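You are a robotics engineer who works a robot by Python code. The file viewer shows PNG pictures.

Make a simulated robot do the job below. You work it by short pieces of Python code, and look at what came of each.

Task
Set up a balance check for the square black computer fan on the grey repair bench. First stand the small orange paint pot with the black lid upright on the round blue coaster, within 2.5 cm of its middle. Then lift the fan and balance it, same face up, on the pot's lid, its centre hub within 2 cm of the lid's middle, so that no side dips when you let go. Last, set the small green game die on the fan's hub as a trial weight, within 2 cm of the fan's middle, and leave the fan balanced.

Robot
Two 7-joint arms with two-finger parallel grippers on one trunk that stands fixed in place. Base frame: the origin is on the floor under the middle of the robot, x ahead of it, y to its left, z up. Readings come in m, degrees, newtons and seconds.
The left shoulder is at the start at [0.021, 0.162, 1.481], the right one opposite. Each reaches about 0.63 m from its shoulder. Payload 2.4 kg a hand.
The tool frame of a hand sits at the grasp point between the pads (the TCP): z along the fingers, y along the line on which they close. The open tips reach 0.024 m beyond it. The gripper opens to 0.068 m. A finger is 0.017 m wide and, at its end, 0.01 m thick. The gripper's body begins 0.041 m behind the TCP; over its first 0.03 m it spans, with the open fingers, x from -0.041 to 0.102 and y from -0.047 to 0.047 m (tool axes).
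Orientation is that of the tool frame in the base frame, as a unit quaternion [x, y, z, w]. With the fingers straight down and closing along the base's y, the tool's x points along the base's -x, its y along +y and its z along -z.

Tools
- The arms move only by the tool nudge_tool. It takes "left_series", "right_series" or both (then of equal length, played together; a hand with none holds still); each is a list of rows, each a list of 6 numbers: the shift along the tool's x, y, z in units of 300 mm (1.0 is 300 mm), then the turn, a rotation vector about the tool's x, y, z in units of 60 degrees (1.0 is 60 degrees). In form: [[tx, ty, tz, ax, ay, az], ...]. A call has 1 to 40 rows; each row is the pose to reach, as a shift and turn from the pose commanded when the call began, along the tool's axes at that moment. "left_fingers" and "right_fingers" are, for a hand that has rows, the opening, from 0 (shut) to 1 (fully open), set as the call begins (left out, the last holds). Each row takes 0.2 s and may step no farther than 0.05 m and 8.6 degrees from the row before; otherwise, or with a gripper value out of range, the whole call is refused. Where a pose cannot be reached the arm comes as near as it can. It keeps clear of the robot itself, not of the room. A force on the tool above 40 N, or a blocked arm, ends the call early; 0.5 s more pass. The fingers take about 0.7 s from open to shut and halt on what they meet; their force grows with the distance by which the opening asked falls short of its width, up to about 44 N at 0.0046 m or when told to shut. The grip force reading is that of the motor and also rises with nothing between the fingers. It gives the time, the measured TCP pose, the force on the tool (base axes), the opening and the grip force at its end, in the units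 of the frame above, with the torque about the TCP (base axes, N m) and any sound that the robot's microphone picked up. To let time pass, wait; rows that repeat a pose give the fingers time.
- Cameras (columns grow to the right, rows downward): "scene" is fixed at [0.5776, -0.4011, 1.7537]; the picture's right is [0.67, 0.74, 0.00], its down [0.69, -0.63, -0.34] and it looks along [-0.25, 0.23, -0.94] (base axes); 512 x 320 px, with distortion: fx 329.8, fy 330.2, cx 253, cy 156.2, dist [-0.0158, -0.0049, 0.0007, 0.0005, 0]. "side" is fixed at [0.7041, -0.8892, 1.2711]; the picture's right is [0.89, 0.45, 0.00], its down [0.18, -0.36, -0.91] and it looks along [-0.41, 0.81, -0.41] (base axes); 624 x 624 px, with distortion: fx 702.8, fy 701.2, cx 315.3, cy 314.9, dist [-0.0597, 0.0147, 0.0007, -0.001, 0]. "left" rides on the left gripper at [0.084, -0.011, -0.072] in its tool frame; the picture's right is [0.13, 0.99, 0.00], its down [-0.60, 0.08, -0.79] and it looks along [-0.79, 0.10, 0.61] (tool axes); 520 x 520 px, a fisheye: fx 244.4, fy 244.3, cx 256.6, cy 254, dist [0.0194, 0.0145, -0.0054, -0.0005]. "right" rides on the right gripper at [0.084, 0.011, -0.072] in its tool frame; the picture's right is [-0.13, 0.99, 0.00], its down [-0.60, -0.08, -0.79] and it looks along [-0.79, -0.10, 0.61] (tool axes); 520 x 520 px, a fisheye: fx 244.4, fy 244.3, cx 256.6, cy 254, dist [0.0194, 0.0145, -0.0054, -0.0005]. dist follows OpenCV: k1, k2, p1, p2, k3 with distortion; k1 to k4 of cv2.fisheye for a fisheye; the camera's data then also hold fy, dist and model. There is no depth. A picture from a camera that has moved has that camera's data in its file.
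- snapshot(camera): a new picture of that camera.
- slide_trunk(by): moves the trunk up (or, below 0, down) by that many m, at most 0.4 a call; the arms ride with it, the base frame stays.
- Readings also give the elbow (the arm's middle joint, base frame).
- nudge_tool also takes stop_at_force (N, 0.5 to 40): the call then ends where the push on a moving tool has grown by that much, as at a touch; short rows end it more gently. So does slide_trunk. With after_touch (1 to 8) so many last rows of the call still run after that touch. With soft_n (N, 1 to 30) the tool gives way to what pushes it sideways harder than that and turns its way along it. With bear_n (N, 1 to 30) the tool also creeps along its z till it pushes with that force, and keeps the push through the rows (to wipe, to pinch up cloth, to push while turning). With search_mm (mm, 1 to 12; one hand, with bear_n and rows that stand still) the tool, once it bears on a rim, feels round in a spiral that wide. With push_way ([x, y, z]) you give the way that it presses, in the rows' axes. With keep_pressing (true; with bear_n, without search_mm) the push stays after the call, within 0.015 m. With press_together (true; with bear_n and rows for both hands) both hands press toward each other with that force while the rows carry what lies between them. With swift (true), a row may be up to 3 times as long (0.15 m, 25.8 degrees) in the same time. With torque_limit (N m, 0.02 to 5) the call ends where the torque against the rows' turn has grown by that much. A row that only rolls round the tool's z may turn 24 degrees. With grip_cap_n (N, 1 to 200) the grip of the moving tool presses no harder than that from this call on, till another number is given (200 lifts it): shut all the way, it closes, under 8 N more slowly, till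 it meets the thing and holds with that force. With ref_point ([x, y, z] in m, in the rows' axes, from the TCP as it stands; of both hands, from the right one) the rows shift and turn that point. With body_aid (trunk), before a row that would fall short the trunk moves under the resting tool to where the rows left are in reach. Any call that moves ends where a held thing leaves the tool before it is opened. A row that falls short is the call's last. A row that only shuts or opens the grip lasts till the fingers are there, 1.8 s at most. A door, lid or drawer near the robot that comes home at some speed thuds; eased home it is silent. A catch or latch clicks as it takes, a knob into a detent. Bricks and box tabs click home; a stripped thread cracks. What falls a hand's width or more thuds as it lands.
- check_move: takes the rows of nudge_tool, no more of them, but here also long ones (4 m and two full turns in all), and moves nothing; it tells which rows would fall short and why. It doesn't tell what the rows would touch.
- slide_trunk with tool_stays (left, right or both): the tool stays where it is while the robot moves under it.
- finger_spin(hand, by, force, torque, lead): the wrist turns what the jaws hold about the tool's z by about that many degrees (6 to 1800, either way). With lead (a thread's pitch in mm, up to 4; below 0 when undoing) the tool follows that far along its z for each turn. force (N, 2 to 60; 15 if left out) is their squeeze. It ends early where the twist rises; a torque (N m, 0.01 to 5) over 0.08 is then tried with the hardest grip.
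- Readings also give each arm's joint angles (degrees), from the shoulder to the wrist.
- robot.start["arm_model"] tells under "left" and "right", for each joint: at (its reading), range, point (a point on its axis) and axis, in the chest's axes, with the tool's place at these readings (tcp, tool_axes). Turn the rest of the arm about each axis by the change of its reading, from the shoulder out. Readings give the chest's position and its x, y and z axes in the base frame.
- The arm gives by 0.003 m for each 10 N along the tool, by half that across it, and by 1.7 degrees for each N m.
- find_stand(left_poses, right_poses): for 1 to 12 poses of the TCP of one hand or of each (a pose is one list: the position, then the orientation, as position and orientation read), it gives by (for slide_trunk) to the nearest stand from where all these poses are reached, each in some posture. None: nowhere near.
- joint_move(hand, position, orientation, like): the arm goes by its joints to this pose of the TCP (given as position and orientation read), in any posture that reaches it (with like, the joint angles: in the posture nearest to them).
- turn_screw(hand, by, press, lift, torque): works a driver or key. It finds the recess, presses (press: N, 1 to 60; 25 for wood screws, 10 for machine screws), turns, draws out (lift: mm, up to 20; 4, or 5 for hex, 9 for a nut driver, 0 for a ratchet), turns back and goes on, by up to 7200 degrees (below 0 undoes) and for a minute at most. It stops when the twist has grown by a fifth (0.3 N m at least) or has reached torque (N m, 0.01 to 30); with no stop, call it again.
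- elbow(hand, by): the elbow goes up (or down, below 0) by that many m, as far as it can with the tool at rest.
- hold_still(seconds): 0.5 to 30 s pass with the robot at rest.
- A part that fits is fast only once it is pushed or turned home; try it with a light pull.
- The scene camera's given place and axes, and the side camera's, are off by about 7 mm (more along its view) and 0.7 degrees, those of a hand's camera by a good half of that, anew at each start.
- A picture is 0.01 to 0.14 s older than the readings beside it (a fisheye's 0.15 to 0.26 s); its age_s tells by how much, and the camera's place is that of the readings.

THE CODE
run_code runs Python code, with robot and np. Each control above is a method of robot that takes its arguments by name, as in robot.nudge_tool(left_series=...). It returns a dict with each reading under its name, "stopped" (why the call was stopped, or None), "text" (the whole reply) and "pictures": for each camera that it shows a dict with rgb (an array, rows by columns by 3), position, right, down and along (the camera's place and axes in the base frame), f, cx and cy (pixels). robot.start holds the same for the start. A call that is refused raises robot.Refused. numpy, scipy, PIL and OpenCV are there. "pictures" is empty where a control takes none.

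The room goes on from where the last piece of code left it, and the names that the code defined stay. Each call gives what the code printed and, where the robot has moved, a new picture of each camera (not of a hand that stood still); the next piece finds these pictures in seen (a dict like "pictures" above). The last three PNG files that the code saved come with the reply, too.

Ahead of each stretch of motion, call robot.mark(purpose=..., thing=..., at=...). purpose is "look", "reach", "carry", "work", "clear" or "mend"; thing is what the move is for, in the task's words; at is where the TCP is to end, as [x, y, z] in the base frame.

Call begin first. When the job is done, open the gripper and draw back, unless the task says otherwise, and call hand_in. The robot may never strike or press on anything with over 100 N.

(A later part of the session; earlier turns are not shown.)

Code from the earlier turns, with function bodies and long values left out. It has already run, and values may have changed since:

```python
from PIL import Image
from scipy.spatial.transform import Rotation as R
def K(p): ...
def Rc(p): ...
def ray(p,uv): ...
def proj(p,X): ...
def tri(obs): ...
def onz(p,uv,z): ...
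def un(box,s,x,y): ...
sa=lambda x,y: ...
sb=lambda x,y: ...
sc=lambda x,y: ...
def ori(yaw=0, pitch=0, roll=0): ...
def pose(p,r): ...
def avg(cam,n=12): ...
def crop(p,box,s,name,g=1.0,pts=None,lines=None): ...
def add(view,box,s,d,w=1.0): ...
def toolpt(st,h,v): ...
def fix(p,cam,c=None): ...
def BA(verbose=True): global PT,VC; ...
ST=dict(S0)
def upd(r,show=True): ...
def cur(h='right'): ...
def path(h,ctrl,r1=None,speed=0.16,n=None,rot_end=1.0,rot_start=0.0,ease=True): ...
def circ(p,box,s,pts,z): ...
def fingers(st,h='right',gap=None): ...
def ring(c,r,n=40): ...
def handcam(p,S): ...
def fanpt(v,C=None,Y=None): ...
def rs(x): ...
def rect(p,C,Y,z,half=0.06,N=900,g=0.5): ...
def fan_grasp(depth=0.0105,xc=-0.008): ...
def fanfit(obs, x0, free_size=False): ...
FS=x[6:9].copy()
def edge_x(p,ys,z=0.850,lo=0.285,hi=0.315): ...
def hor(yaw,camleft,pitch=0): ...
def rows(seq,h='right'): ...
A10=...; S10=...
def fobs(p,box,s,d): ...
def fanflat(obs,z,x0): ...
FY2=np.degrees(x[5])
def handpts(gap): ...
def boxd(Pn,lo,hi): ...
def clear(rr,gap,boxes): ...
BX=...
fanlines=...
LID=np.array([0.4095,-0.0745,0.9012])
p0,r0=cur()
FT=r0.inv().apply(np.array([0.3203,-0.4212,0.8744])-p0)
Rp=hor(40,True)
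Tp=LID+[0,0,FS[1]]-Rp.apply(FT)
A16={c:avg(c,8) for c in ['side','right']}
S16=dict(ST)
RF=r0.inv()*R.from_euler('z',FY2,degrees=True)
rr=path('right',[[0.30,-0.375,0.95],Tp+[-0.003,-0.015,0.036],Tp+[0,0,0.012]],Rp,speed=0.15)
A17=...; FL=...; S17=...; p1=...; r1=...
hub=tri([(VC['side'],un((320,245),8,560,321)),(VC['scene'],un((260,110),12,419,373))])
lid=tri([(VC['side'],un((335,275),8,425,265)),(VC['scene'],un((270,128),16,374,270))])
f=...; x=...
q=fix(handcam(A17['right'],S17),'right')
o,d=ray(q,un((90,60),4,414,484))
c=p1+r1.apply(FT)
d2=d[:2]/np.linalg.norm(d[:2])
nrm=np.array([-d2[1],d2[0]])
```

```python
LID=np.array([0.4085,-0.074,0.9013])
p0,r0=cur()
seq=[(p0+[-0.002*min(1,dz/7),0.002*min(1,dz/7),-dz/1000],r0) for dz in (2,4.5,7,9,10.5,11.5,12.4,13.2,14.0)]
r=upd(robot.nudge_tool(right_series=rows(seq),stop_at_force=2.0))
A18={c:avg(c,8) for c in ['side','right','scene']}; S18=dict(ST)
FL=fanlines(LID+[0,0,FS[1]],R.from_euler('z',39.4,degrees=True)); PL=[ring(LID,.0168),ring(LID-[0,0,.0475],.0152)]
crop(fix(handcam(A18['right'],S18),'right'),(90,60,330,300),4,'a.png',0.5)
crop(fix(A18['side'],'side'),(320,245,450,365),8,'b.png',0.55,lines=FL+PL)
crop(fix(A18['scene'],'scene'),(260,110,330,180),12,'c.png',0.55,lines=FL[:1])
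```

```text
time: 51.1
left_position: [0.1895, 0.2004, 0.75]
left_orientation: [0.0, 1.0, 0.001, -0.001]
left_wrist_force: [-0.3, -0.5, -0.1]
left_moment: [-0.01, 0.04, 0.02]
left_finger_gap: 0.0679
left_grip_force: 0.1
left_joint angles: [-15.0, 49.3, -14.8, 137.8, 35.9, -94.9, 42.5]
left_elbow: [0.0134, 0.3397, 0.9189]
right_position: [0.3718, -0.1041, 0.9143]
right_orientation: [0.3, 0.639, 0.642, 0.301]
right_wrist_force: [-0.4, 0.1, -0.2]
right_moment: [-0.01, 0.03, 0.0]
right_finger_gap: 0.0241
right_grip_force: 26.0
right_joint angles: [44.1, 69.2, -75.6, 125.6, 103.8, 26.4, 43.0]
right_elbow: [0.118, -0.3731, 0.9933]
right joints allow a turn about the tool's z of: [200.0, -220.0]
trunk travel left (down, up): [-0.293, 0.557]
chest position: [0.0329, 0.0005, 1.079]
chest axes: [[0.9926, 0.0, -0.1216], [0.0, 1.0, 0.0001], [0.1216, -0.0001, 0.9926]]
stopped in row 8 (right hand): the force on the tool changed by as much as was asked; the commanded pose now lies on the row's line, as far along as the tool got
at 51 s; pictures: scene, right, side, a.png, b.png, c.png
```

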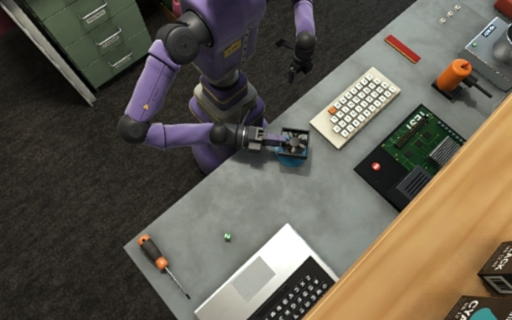

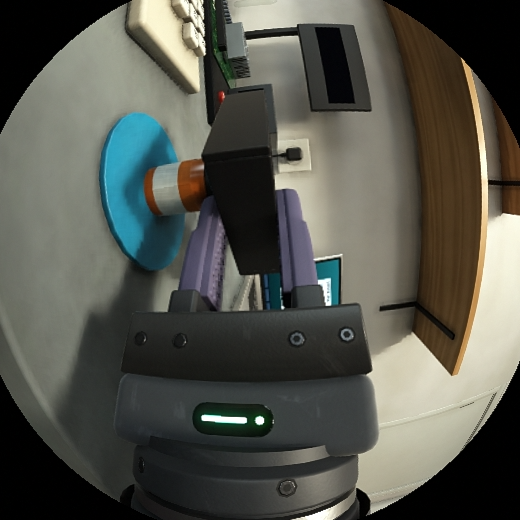

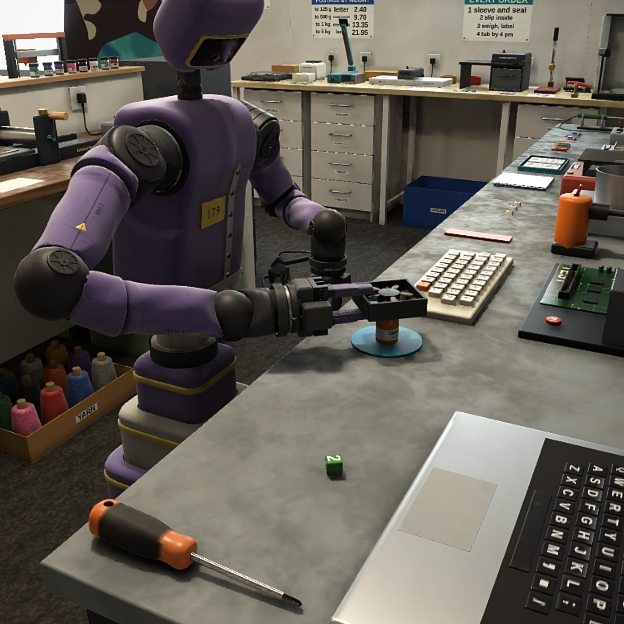

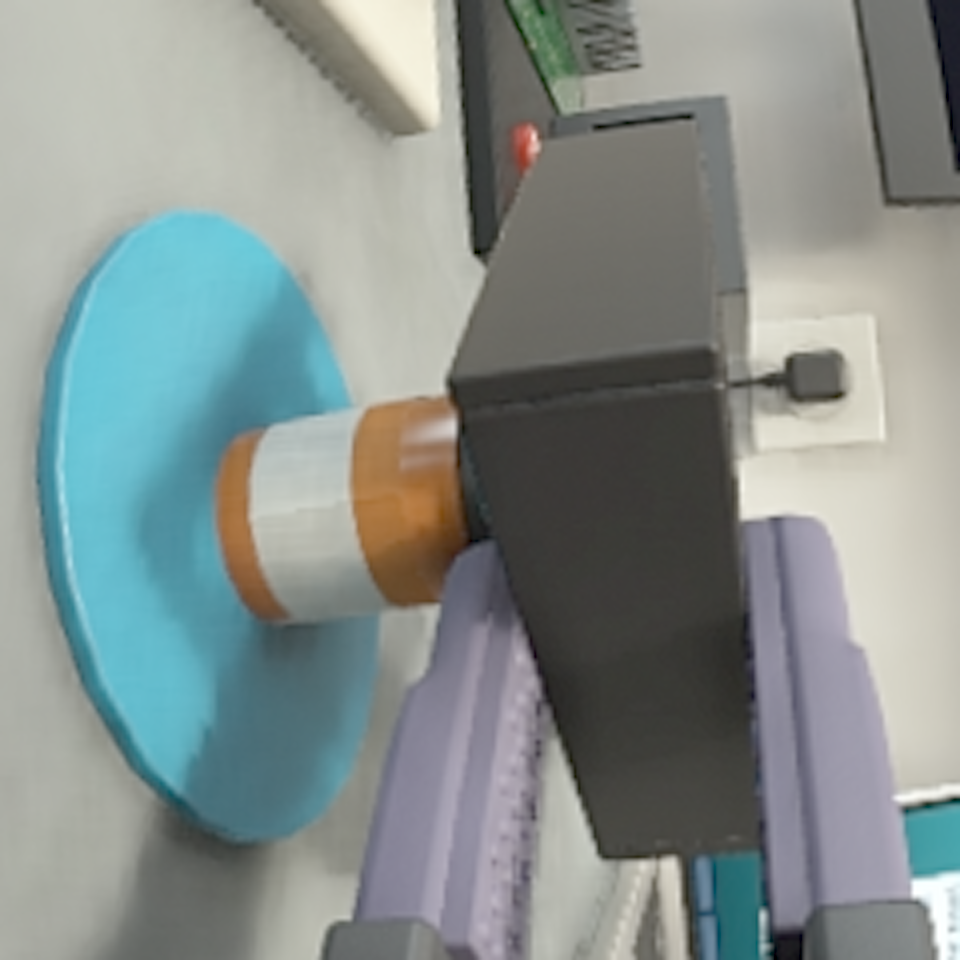

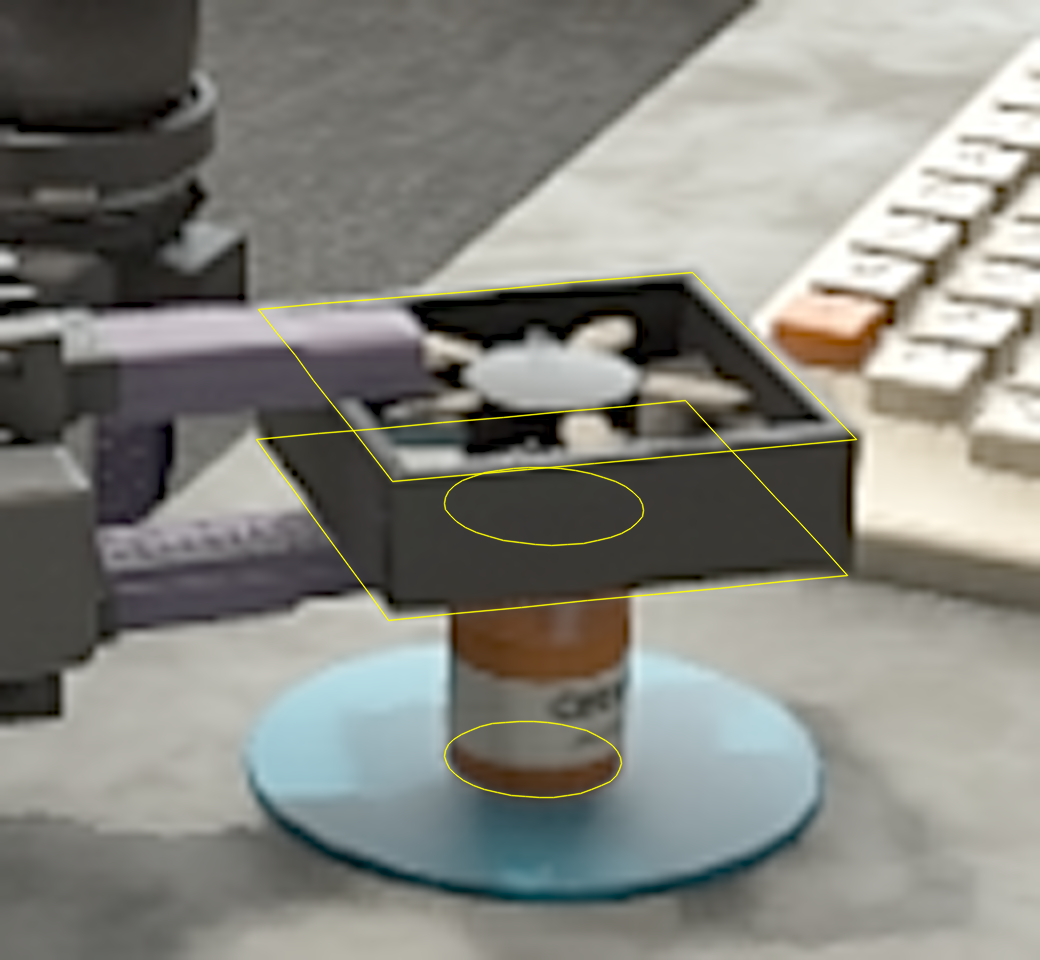

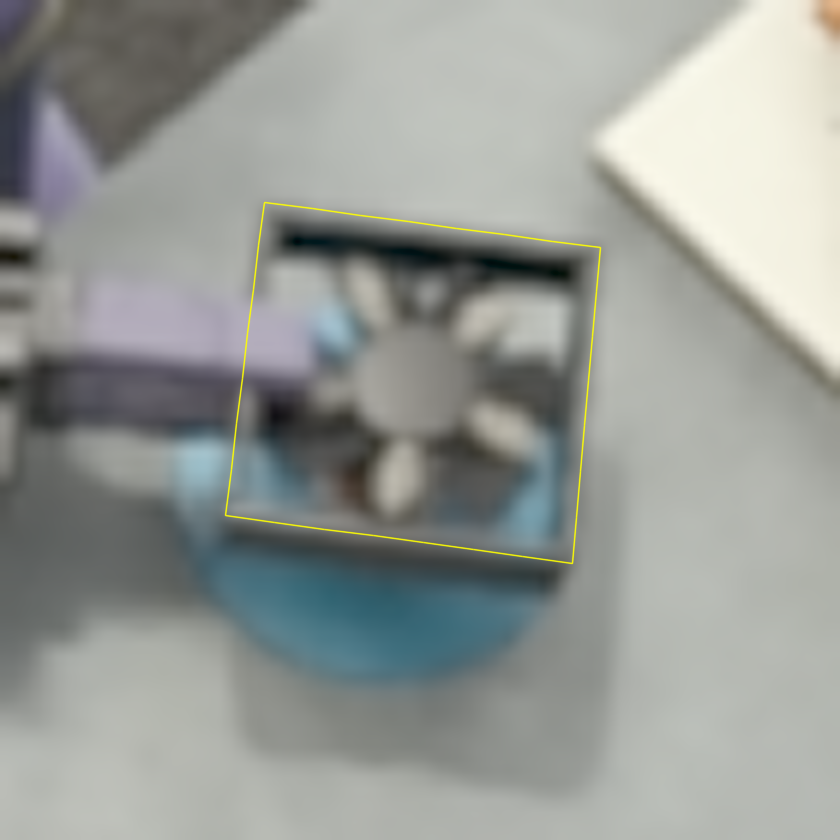

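```python
p0,r0=cur(); BK=p0-0.04*r0.apply([0,0,1])
robot.mark(purpose="clear",thing="square black computer fan",at=BK.tolist())
r=upd(robot.nudge_tool(right_series=[[0]*6],right_fingers=0.54))
A19={c:avg(c,8) for c in ['side','right']}; S19=dict(ST)
crop(fix(handcam(A19['right'],S19),'right'),(90,60,330,300),4,'a.png',0.5)
crop(fix(A19['side'],'side'),(320,245,450,365),8,'b.png',0.55,lines=FL+PL)
DC=PT['die']
ims=[rect(v,DC,0,0,half=0.02,N=400,g=0.7) for v in [VC['side'],VC['r8'],fix(handcam(A10['right'],S10),'right')]]
Image.fromarray(np.hstack(ims)).save('c.png')
```

```text
time: 51.6
left_position: [0.1895, 0.2003, 0.75]
left_orientation: [0.0, 1.0, 0.001, -0.001]
left_wrist_force: [-0.5, -0.4, -0.3]
left_mean force: [0.21, -0.37, -0.01]
left_moment: [0.02, -0.01, -0.01]
left_finger_gap: 0.0679
left_grip_force: 0.0
left_joint angles: [-15.0, 49.3, -14.8, 137.8, 35.9, -94.9, 42.5]
left_elbow: [0.0134, 0.3397, 0.9189]
right_position: [0.3715, -0.1043, 0.9146]
right_orientation: [0.3, 0.639, 0.641, 0.301]
right_wrist_force: [0.0, 0.8, -0.2]
right_mean force: [-0.35, -0.22, -0.31]
right_moment: [0.02, -0.02, 0.01]
right_finger_gap: 0.0372
right_grip_force: 0.0
right_joint angles: [44.1, 69.3, -75.6, 125.8, 103.9, 26.4, 43.0]
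right_elbow: [0.1209, -0.378, 0.9956]
right joints allow a turn about the tool's z of: [200.0, -220.0]
trunk travel left (down, up): [-0.293, 0.557]
chest position: [0.033, 0.0005, 1.079]
chest axes: [[0.9926, 0.0, -0.1216], [0.0, 1.0, 0.0001], [0.1216, -0.0001, 0.9926]]
at 52 s; pictures: scene, right, side, a.png, b.png, c.png
```

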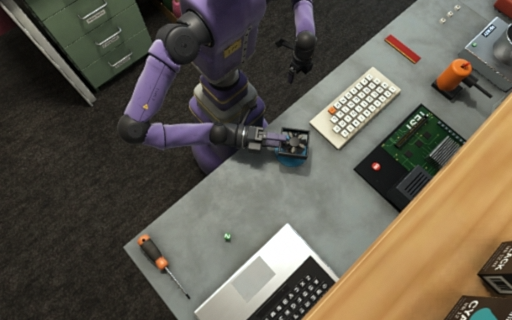

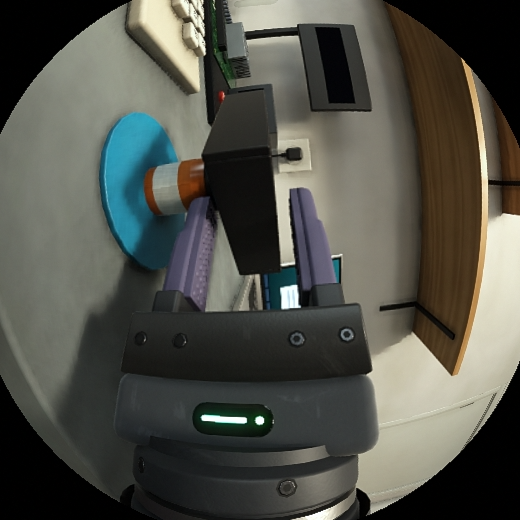

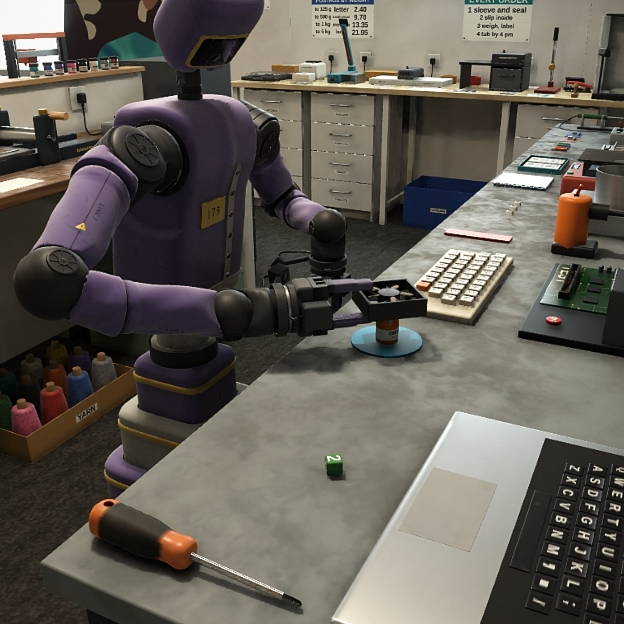

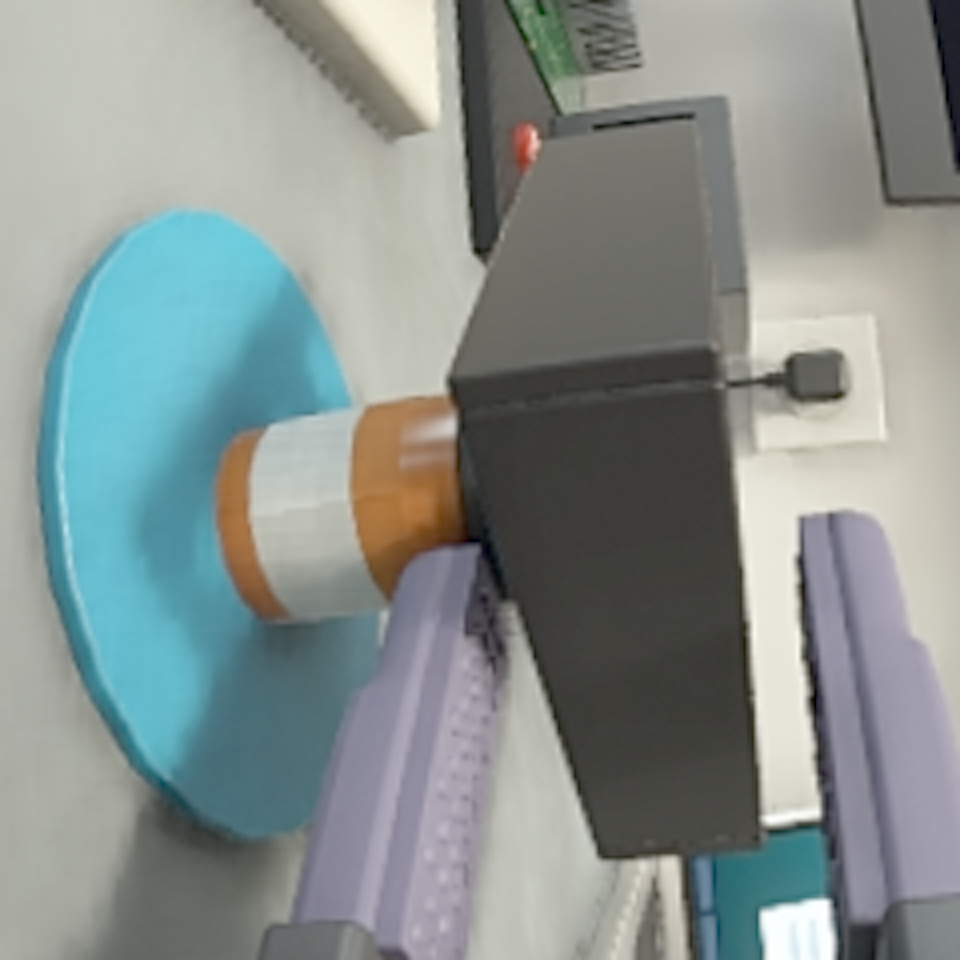

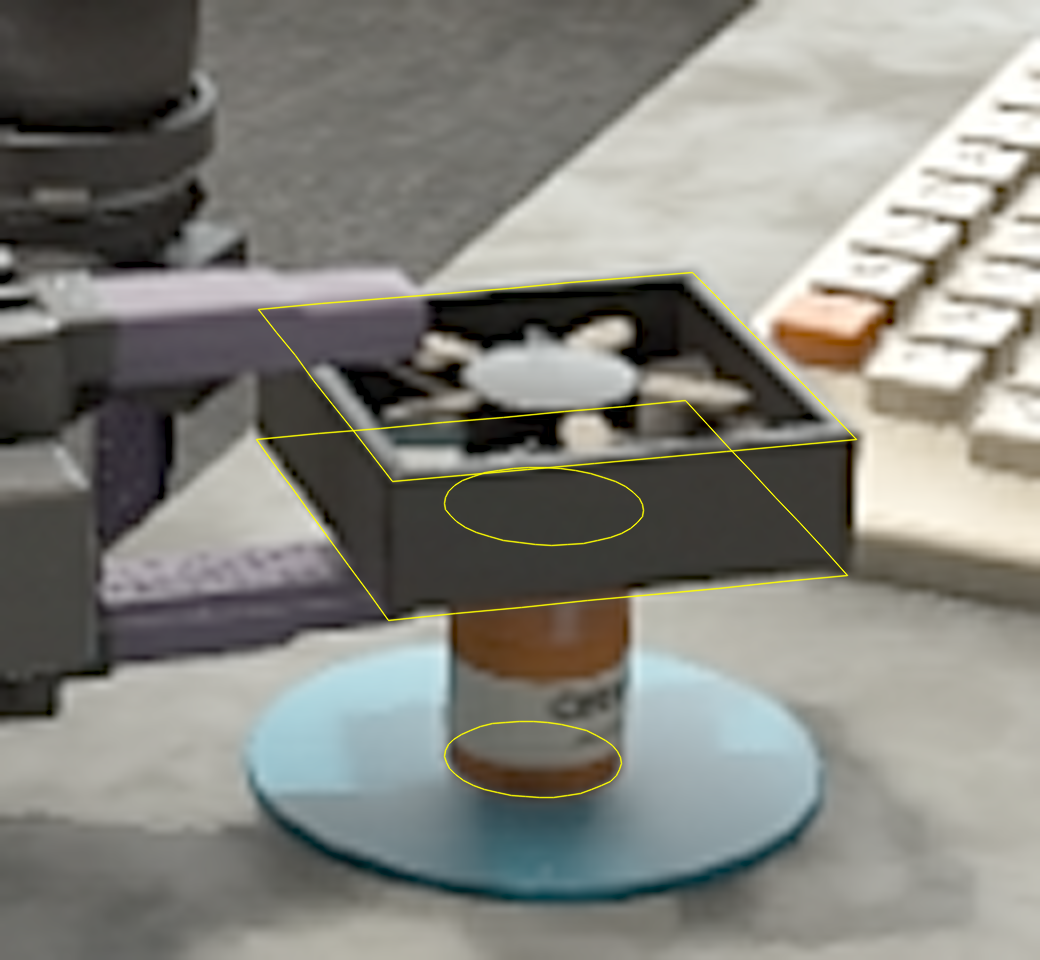

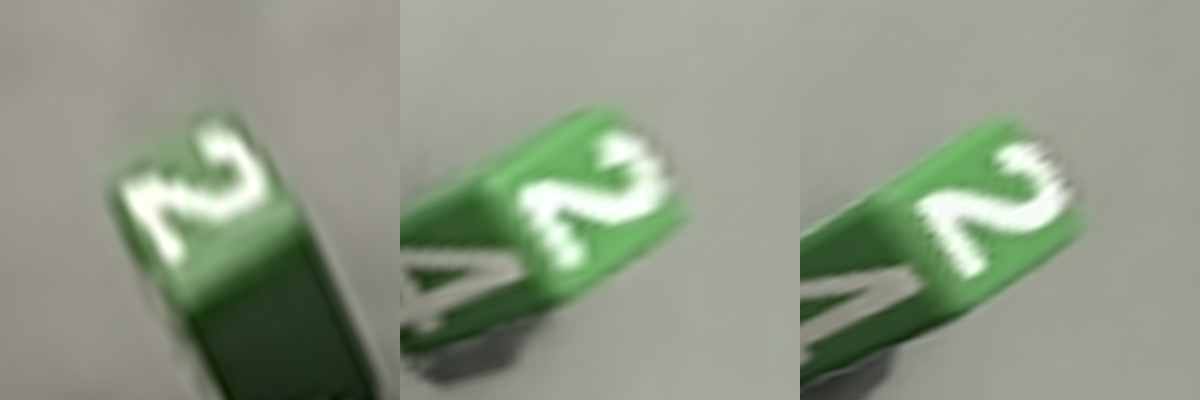

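```python
r=upd(robot.nudge_tool(right_series=path('right',[BK],n=5)),False); print(r['stopped'],r['right_position'])
DY=32; Rdie=ori(DY,24); DC=np.array([0.4681,-0.3752,0.866])
low=DC+R.from_euler('z',DY,degrees=True).apply([-0.007,0,0]); low[2]=0.8545
GD=low-Rdie.apply([0.0085,0,0.024]); PRE=GD+[0,0,0.025]-0.012*Rdie.apply([0,0,1]); print(GD)
p0,r0=cur()
rr=path('right',[p0+[-0.005,-0.05,0.03],PRE+[-0.015,0.01,0.04],PRE],Rdie,n=24,rot_start=0.08,rot_end=0.97)
BX2={'bench':BX['bench'],'fan':(LID-[.056,.056,0],LID+[.056,.056,.025]),'die':(DC-[.011,.011,.016],DC+[.011,.011,0]),'driver':BX['driver']}
clear(rr,.037,BX2)
d=np.diff(np.array([[0]*6]+rr),axis=0);print((np.linalg.norm(d[:,3:],axis=1)*60).max())
c=robot.check_move(right_series=rr)['text'];print(c)
if c.startswith('every') and r['stopped'] is None:
    robot.mark(purpose="reach",thing="small green game die",at=GD.tolist())
    r=upd(robot.nudge_tool(right_series=rr))
    A20={c:avg(c,8) for c in ['side','right','scene']}; S20=dict(ST)
    def dielines(C,yaw,h=.0076):
        Rz=R.from_euler('z',yaw,degrees=True)
        return [[C+Rz.apply([a*h,b*h,z]) for a,b in [(-1,-1),(1,-1),(1,1),(-1,1),(-1,-1)]] for z in (0,-2*h)]
    crop(fix(handcam(A20['right'],S20),'right'),(170,110,340,270),5,'a.png',0.6,lines=dielines(DC,DY)+fingers(S20))
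    crop(fix(A20['side'],'side'),(320,245,450,365),8,'b.png',0.55)
    crop(fix(A20['scene'],'scene'),(260,110,330,180),12,'c.png',0.55)
```

```text
None [0.3402, -0.1286, 0.9152]
[ 0.4604705  -0.37996744  0.87988235]
bench [17, 19, 23, 27, 32, 36, 41, 47, 52, 56, 58, 59, 61, 62, 63, 63, 63, 61, 58, 54, 49, 44, 40, 39]
fan [3, 1, 0, 0, 7, 21, 36, 48, 61, 73, 86, 99, 114, 129, 145, 159, 172, 185, 196, 204, 205, 205, 206, 206]
die [214, 211, 207, 200, 188, 174, 159, 145, 131, 120, 112, 107, 99, 84, 70, 58, 50, 46, 43, 40, 35, 31, 27, 26]
driver [248, 244, 239, 231, 213, 193, 174, 158, 148, 146, 154, 156, 153, 150, 145, 137, 126, 112, 101, 92, 85, 80, 76, 75]
7.278711285361205
every row is in reach
time: 58.7
left_position: [0.1902, 0.1993, 0.7502]
left_orientation: [0.0, 1.0, 0.001, -0.001]
left_wrist_force: [-0.7, -0.1, 0.0]
left_moment: [0.0, -0.01, 0.03]
left_finger_gap: 0.0679
left_grip_force: 0.1
left_joint angles: [-15.2, 49.4, -14.8, 137.9, 35.9, -94.9, 42.6]
left_elbow: [0.0135, 0.3383, 0.9178]
right_position: [0.46, -0.3817, 0.9145]
right_orientation: [-0.272, 0.939, 0.057, 0.2]
right_wrist_force: [-0.4, -0.1, -0.8]
right_moment: [0.0, -0.03, 0.01]
right_finger_gap: 0.0372
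right_grip_force: 0.1
right_joint angles: [75.2, 59.1, -51.3, 55.1, -94.8, 81.2, 138.3]
right_elbow: [0.1891, -0.356, 1.0405]
right joints allow a turn about the tool's z of: [30.0, -310.0]
trunk travel left (down, up): [-0.293, 0.557]
chest position: [0.0329, -0.0001, 1.0801]
chest axes: [[0.9925, 0.0001, -0.1223], [0.0, 1.0, 0.0009], [0.1223, -0.0009, 0.9925]]
at 59 s; pictures: scene, right, side, a.png, b.png, c.png
```

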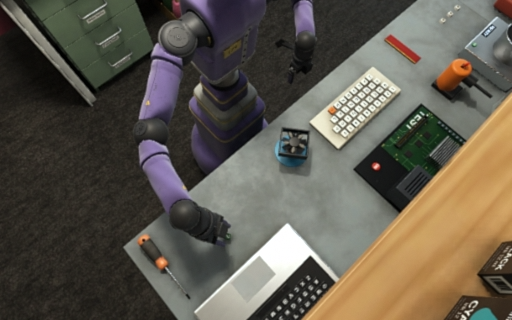

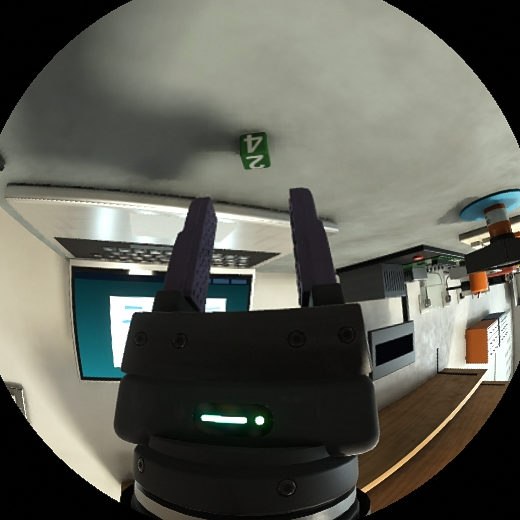

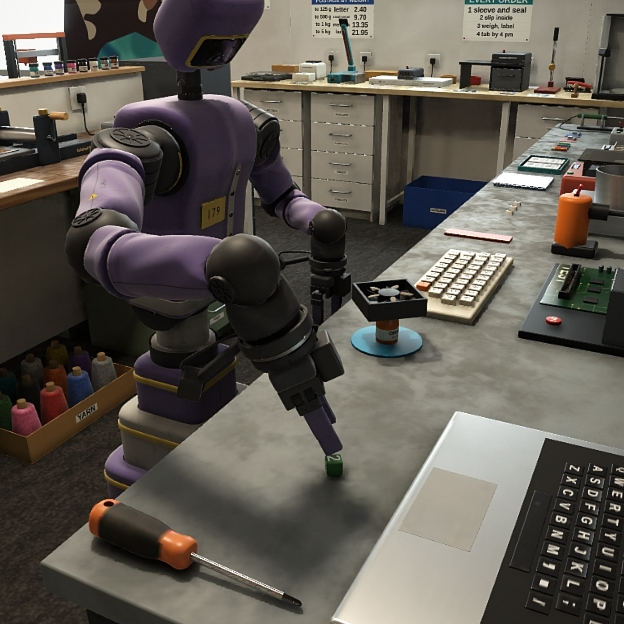

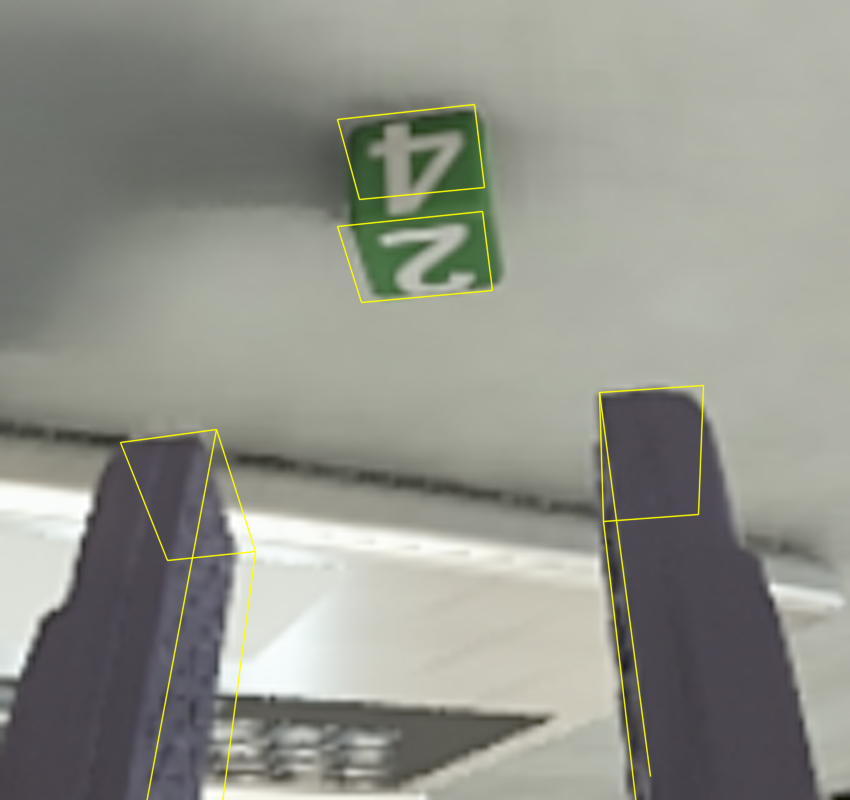

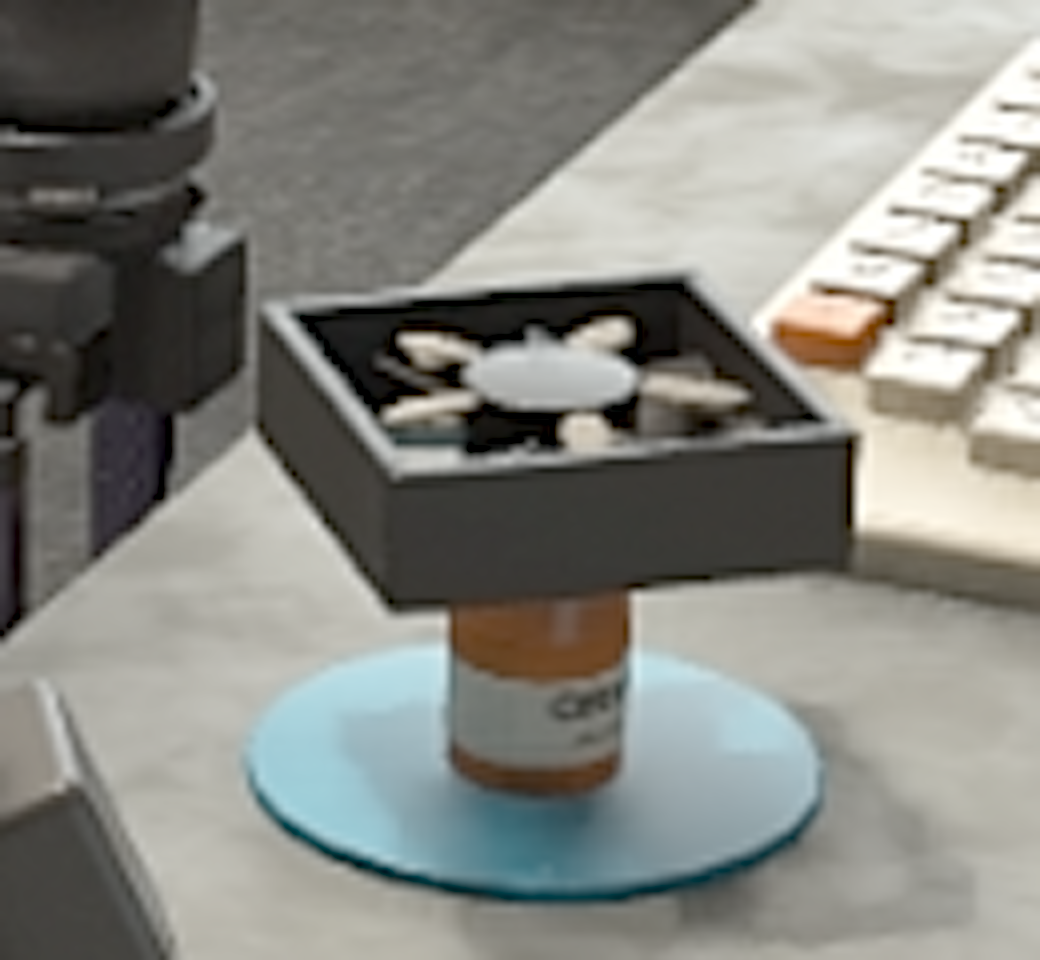

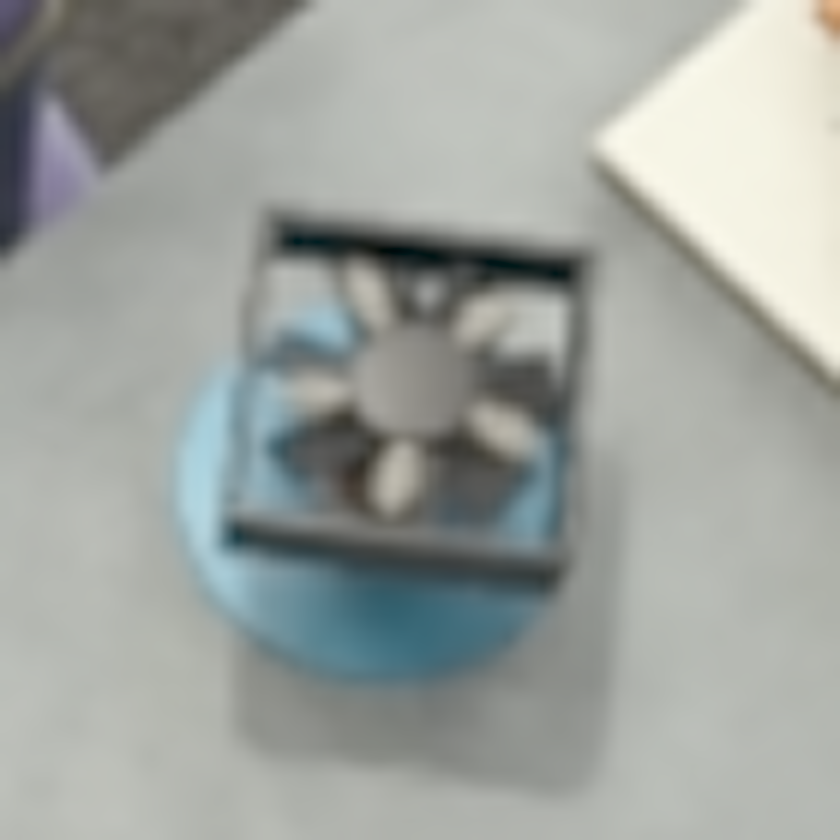

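```python
GD2=GD+0.001*Rdie.apply([0,1,0])
r=upd(robot.nudge_tool(right_series=path('right',[GD2],Rdie,n=5),right_fingers=0.42),False); print(r['stopped'],r['right_position'],r['right_wrist_force'])
if r['stopped'] is None:
    r=upd(robot.nudge_tool(right_series=[[0]*6],right_fingers=0.0,grip_cap_n=12))
A21={c:avg(c,8) for c in ['side','right']}; S21=dict(ST)
crop(fix(handcam(A21['right'],S21),'right'),(190,140,320,270),6,'a.png',0.6,lines=dielines(DC,DY))
crop(fix(A21['side'],'side'),(290,410,370,490),9,'b.png',0.55,lines=dielines(DC,DY))
HUB=tri([(VC['side'],un((320,245),8,552,377)),(VC['scene'],un((260,110),12,414,382))]);print(HUB)
for yw in (32,45,60,75):
    Rq=ori(yw,24)
    print(yw,robot.check_move(right_series=rows([(GD2+[0,0,.08],Rdie),((0.404,-0.082,0.985),Rq),((0.404,-0.082,0.955),Rq),((0.39,-0.11,1.02),Rq)]))['text'])
```

```text
None [0.458, -0.3816, 0.8789] [0.4, 0.5, 1.1]
time: 61.4
left_position: [0.1902, 0.1994, 0.7501]
left_orientation: [0.0, 1.0, 0.001, -0.001]
left_wrist_force: [0.0, -0.6, 0.2]
left_mean force: [0.09, 0.19, 0.22]
left_moment: [-0.02, 0.02, -0.02]
left_finger_gap: 0.0679
left_grip_force: 0.0
left_joint angles: [-15.2, 49.4, -14.8, 137.9, 35.9, -94.9, 42.6]
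left_elbow: [0.0135, 0.3383, 0.9178]
right_position: [0.4576, -0.3813, 0.8793]
right_orientation: [-0.268, 0.941, 0.057, 0.199]
right_wrist_force: [-0.8, -0.5, 1.1]
right_mean force: [-0.03, -0.1, -0.13]
right_moment: [0.02, -0.03, 0.01]
right_finger_gap: 0.0152
right_grip_force: 9.9
right_joint angles: [69.9, 58.4, -51.5, 54.5, -94.0, 75.8, 137.5]
right_elbow: [0.1858, -0.3564, 1.0277]
right joints allow a turn about the tool's z of: [30.0, -310.0]
trunk travel left (down, up): [-0.293, 0.557]
chest position: [0.0328, 0.0, 1.0801]
chest axes: [[0.9925, 0.0001, -0.1223], [0.0, 1.0, 0.0008], [0.1223, -0.0008, 0.9925]]
(array([ 0.4089, -0.0743,  0.9248]), [0.0003, 0.0003])
32 right hand would fall short: row 2, 3, 4 (row 2: the arm would meet the robot's body; short by 0.152 m and 0.0 degrees; another posture of the arm reaches the last pose; with body_aid the robot looks for a place from which the rows are in reach)
45 right hand would fall short: row 2, 3, 4 (row 2: joint 3, 7 at its end (1 is at the shoulder); short by 0.078 m and 3.0 degrees; another posture of the arm reaches the last pose; with body_aid the robot looks for a place from which the rows are in reach)
60 every row is in reach
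75 every row is in reach
at 61 s; pictures: scene, right, side, a.png, b.png
```

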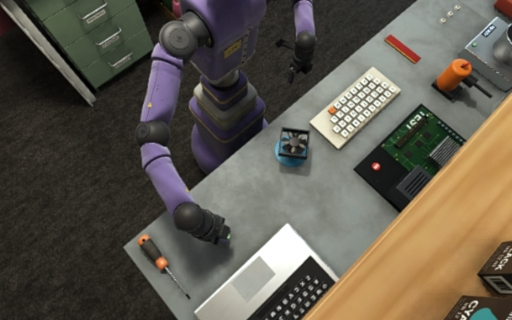

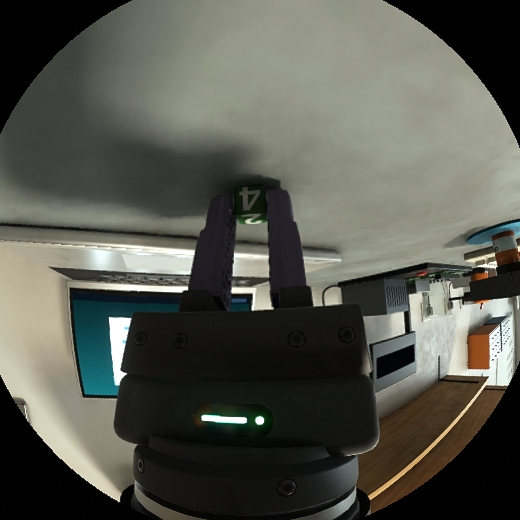

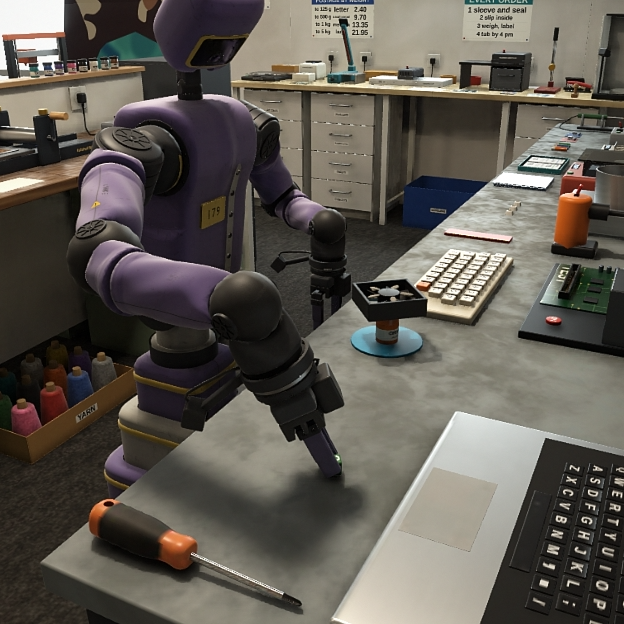

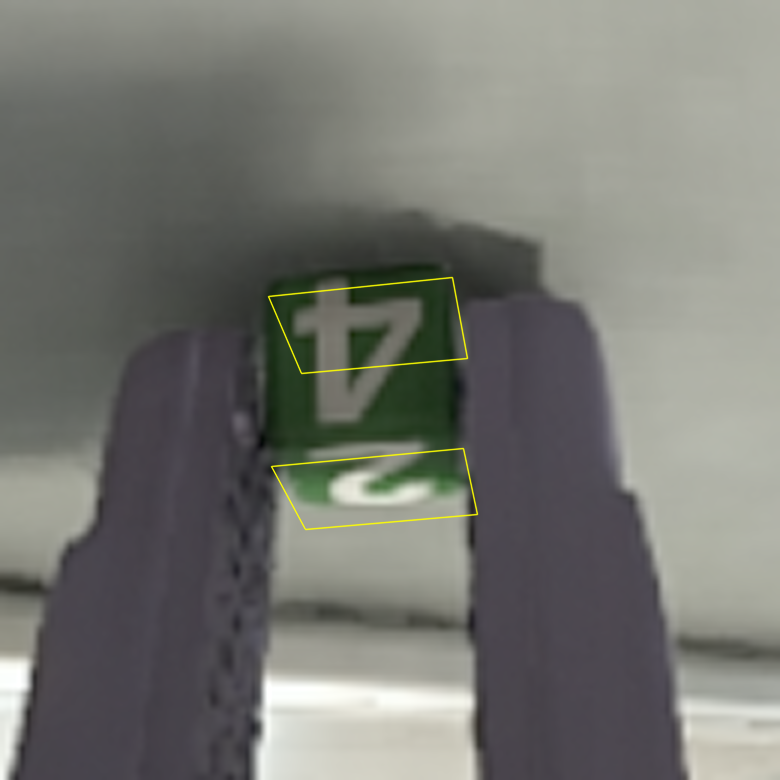

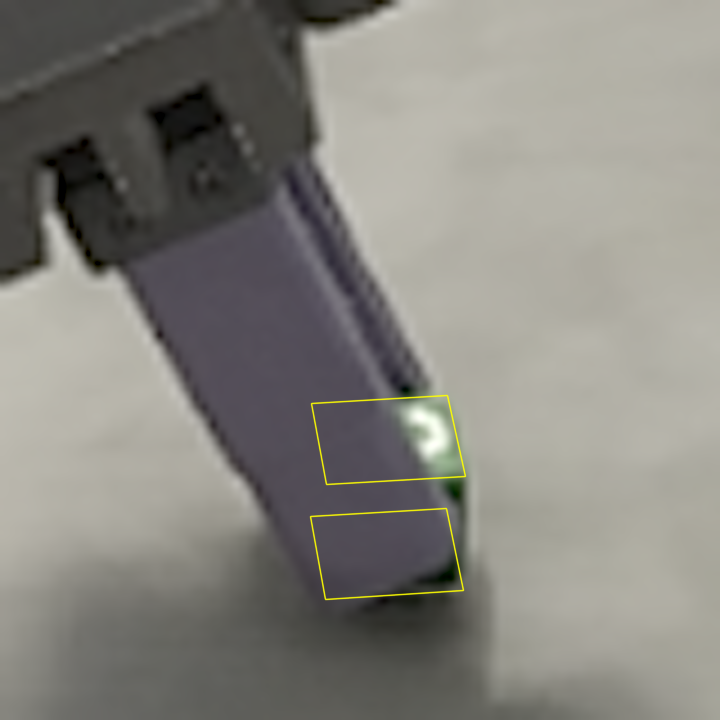

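```python
p0,r0=cur(); DT=r0.inv().apply(DC-[0,0,.001]-p0)
Rq=R.from_euler('z',40,degrees=True)*r0
TD=np.array([0.4089,-0.0743,0.9265+0.0155])-Rq.apply(DT); print(TD)
rr=path('right',[p0+[0,0.0,0.105],TD+[0,0,0.05],TD+[0,0,0.012]],Rq,speed=0.17,rot_start=0.05,rot_end=0.9)
clear(rr,.015,BX2)
c=robot.check_move(right_series=rr)['text'];print(len(rr),c)
if c.startswith('every'):
    robot.mark(purpose="carry",thing="small green game die",at=TD.tolist())
    r=upd(robot.nudge_tool(right_series=rr))
    A22={c:avg(c,8) for c in ['side','right']}; S22=dict(ST)
    p1,r1=cur(); dl=dielines(p1+r1.apply(DT),72); print(p1+r1.apply(DT))
    crop(fix(handcam(A22['right'],S22),'right'),(150,70,360,260),5,'a.png',0.55,lines=dl+[ring(HUB[0],.014)])
    crop(fix(A22['side'],'side'),(330,235,440,345),8,'b.png',0.55,lines=dl+[ring(HUB[0],.014)])
```

```text
[ 0.40477754 -0.08572214  0.9563    ]
bench [6, 17, 33, 53, 74, 92, 105, 113, 118, 120, 121, 120, 118, 113, 104, 95, 91]
fan [200, 200, 200, 198, 192, 177, 152, 126, 99, 75, 58, 46, 42, 37, 29, 20, 16]
die [0, 2, 18, 38, 59, 79, 101, 126, 152, 174, 185, 195, 203, 210, 215, 213, 211]
driver [59, 63, 73, 89, 110, 134, 158, 182, 205, 227, 250, 271, 290, 305, 315, 316, 316]
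17 every row is in reach
time: 63.6
left_position: [0.1903, 0.1996, 0.7501]
left_orientation: [0.0, 1.0, 0.001, -0.001]
left_wrist_force: [0.8, 0.9, -0.6]
left_moment: [-0.01, 0.02, 0.01]
left_finger_gap: 0.0679
left_grip_force: 0.0
left_joint angles: [-15.2, 49.4, -14.8, 137.9, 35.9, -94.9, 42.6]
left_elbow: [0.0135, 0.3383, 0.9178]
right_position: [0.4382, -0.2589, 0.9923]
right_orientation: [-0.434, 0.876, 0.093, 0.187]
right_wrist_force: [0.3, -0.1, 0.5]
right_moment: [0.01, 0.01, -0.04]
right_finger_gap: 0.0001
right_grip_force: 22.8
right_joint angles: [81.6, 57.9, -49.8, 82.5, -89.5, 94.9, 149.7]
right_elbow: [0.1924, -0.3556, 1.0563]
right joints allow a turn about the tool's z of: [20.0, -320.0]
trunk travel left (down, up): [-0.293, 0.557]
chest position: [0.0329, 0.0002, 1.0801]
chest axes: [[0.9925, 0.0, -0.1223], [0.0, 1.0, 0.0005], [0.1223, -0.0005, 0.9925]]
stopped in row 9 (right hand): the held thing left the tool; the commanded pose is now the measured one
[ 0.44586434 -0.24940847  0.97804803]
at 64 s; pictures: scene, right, side, a.png, b.png
```

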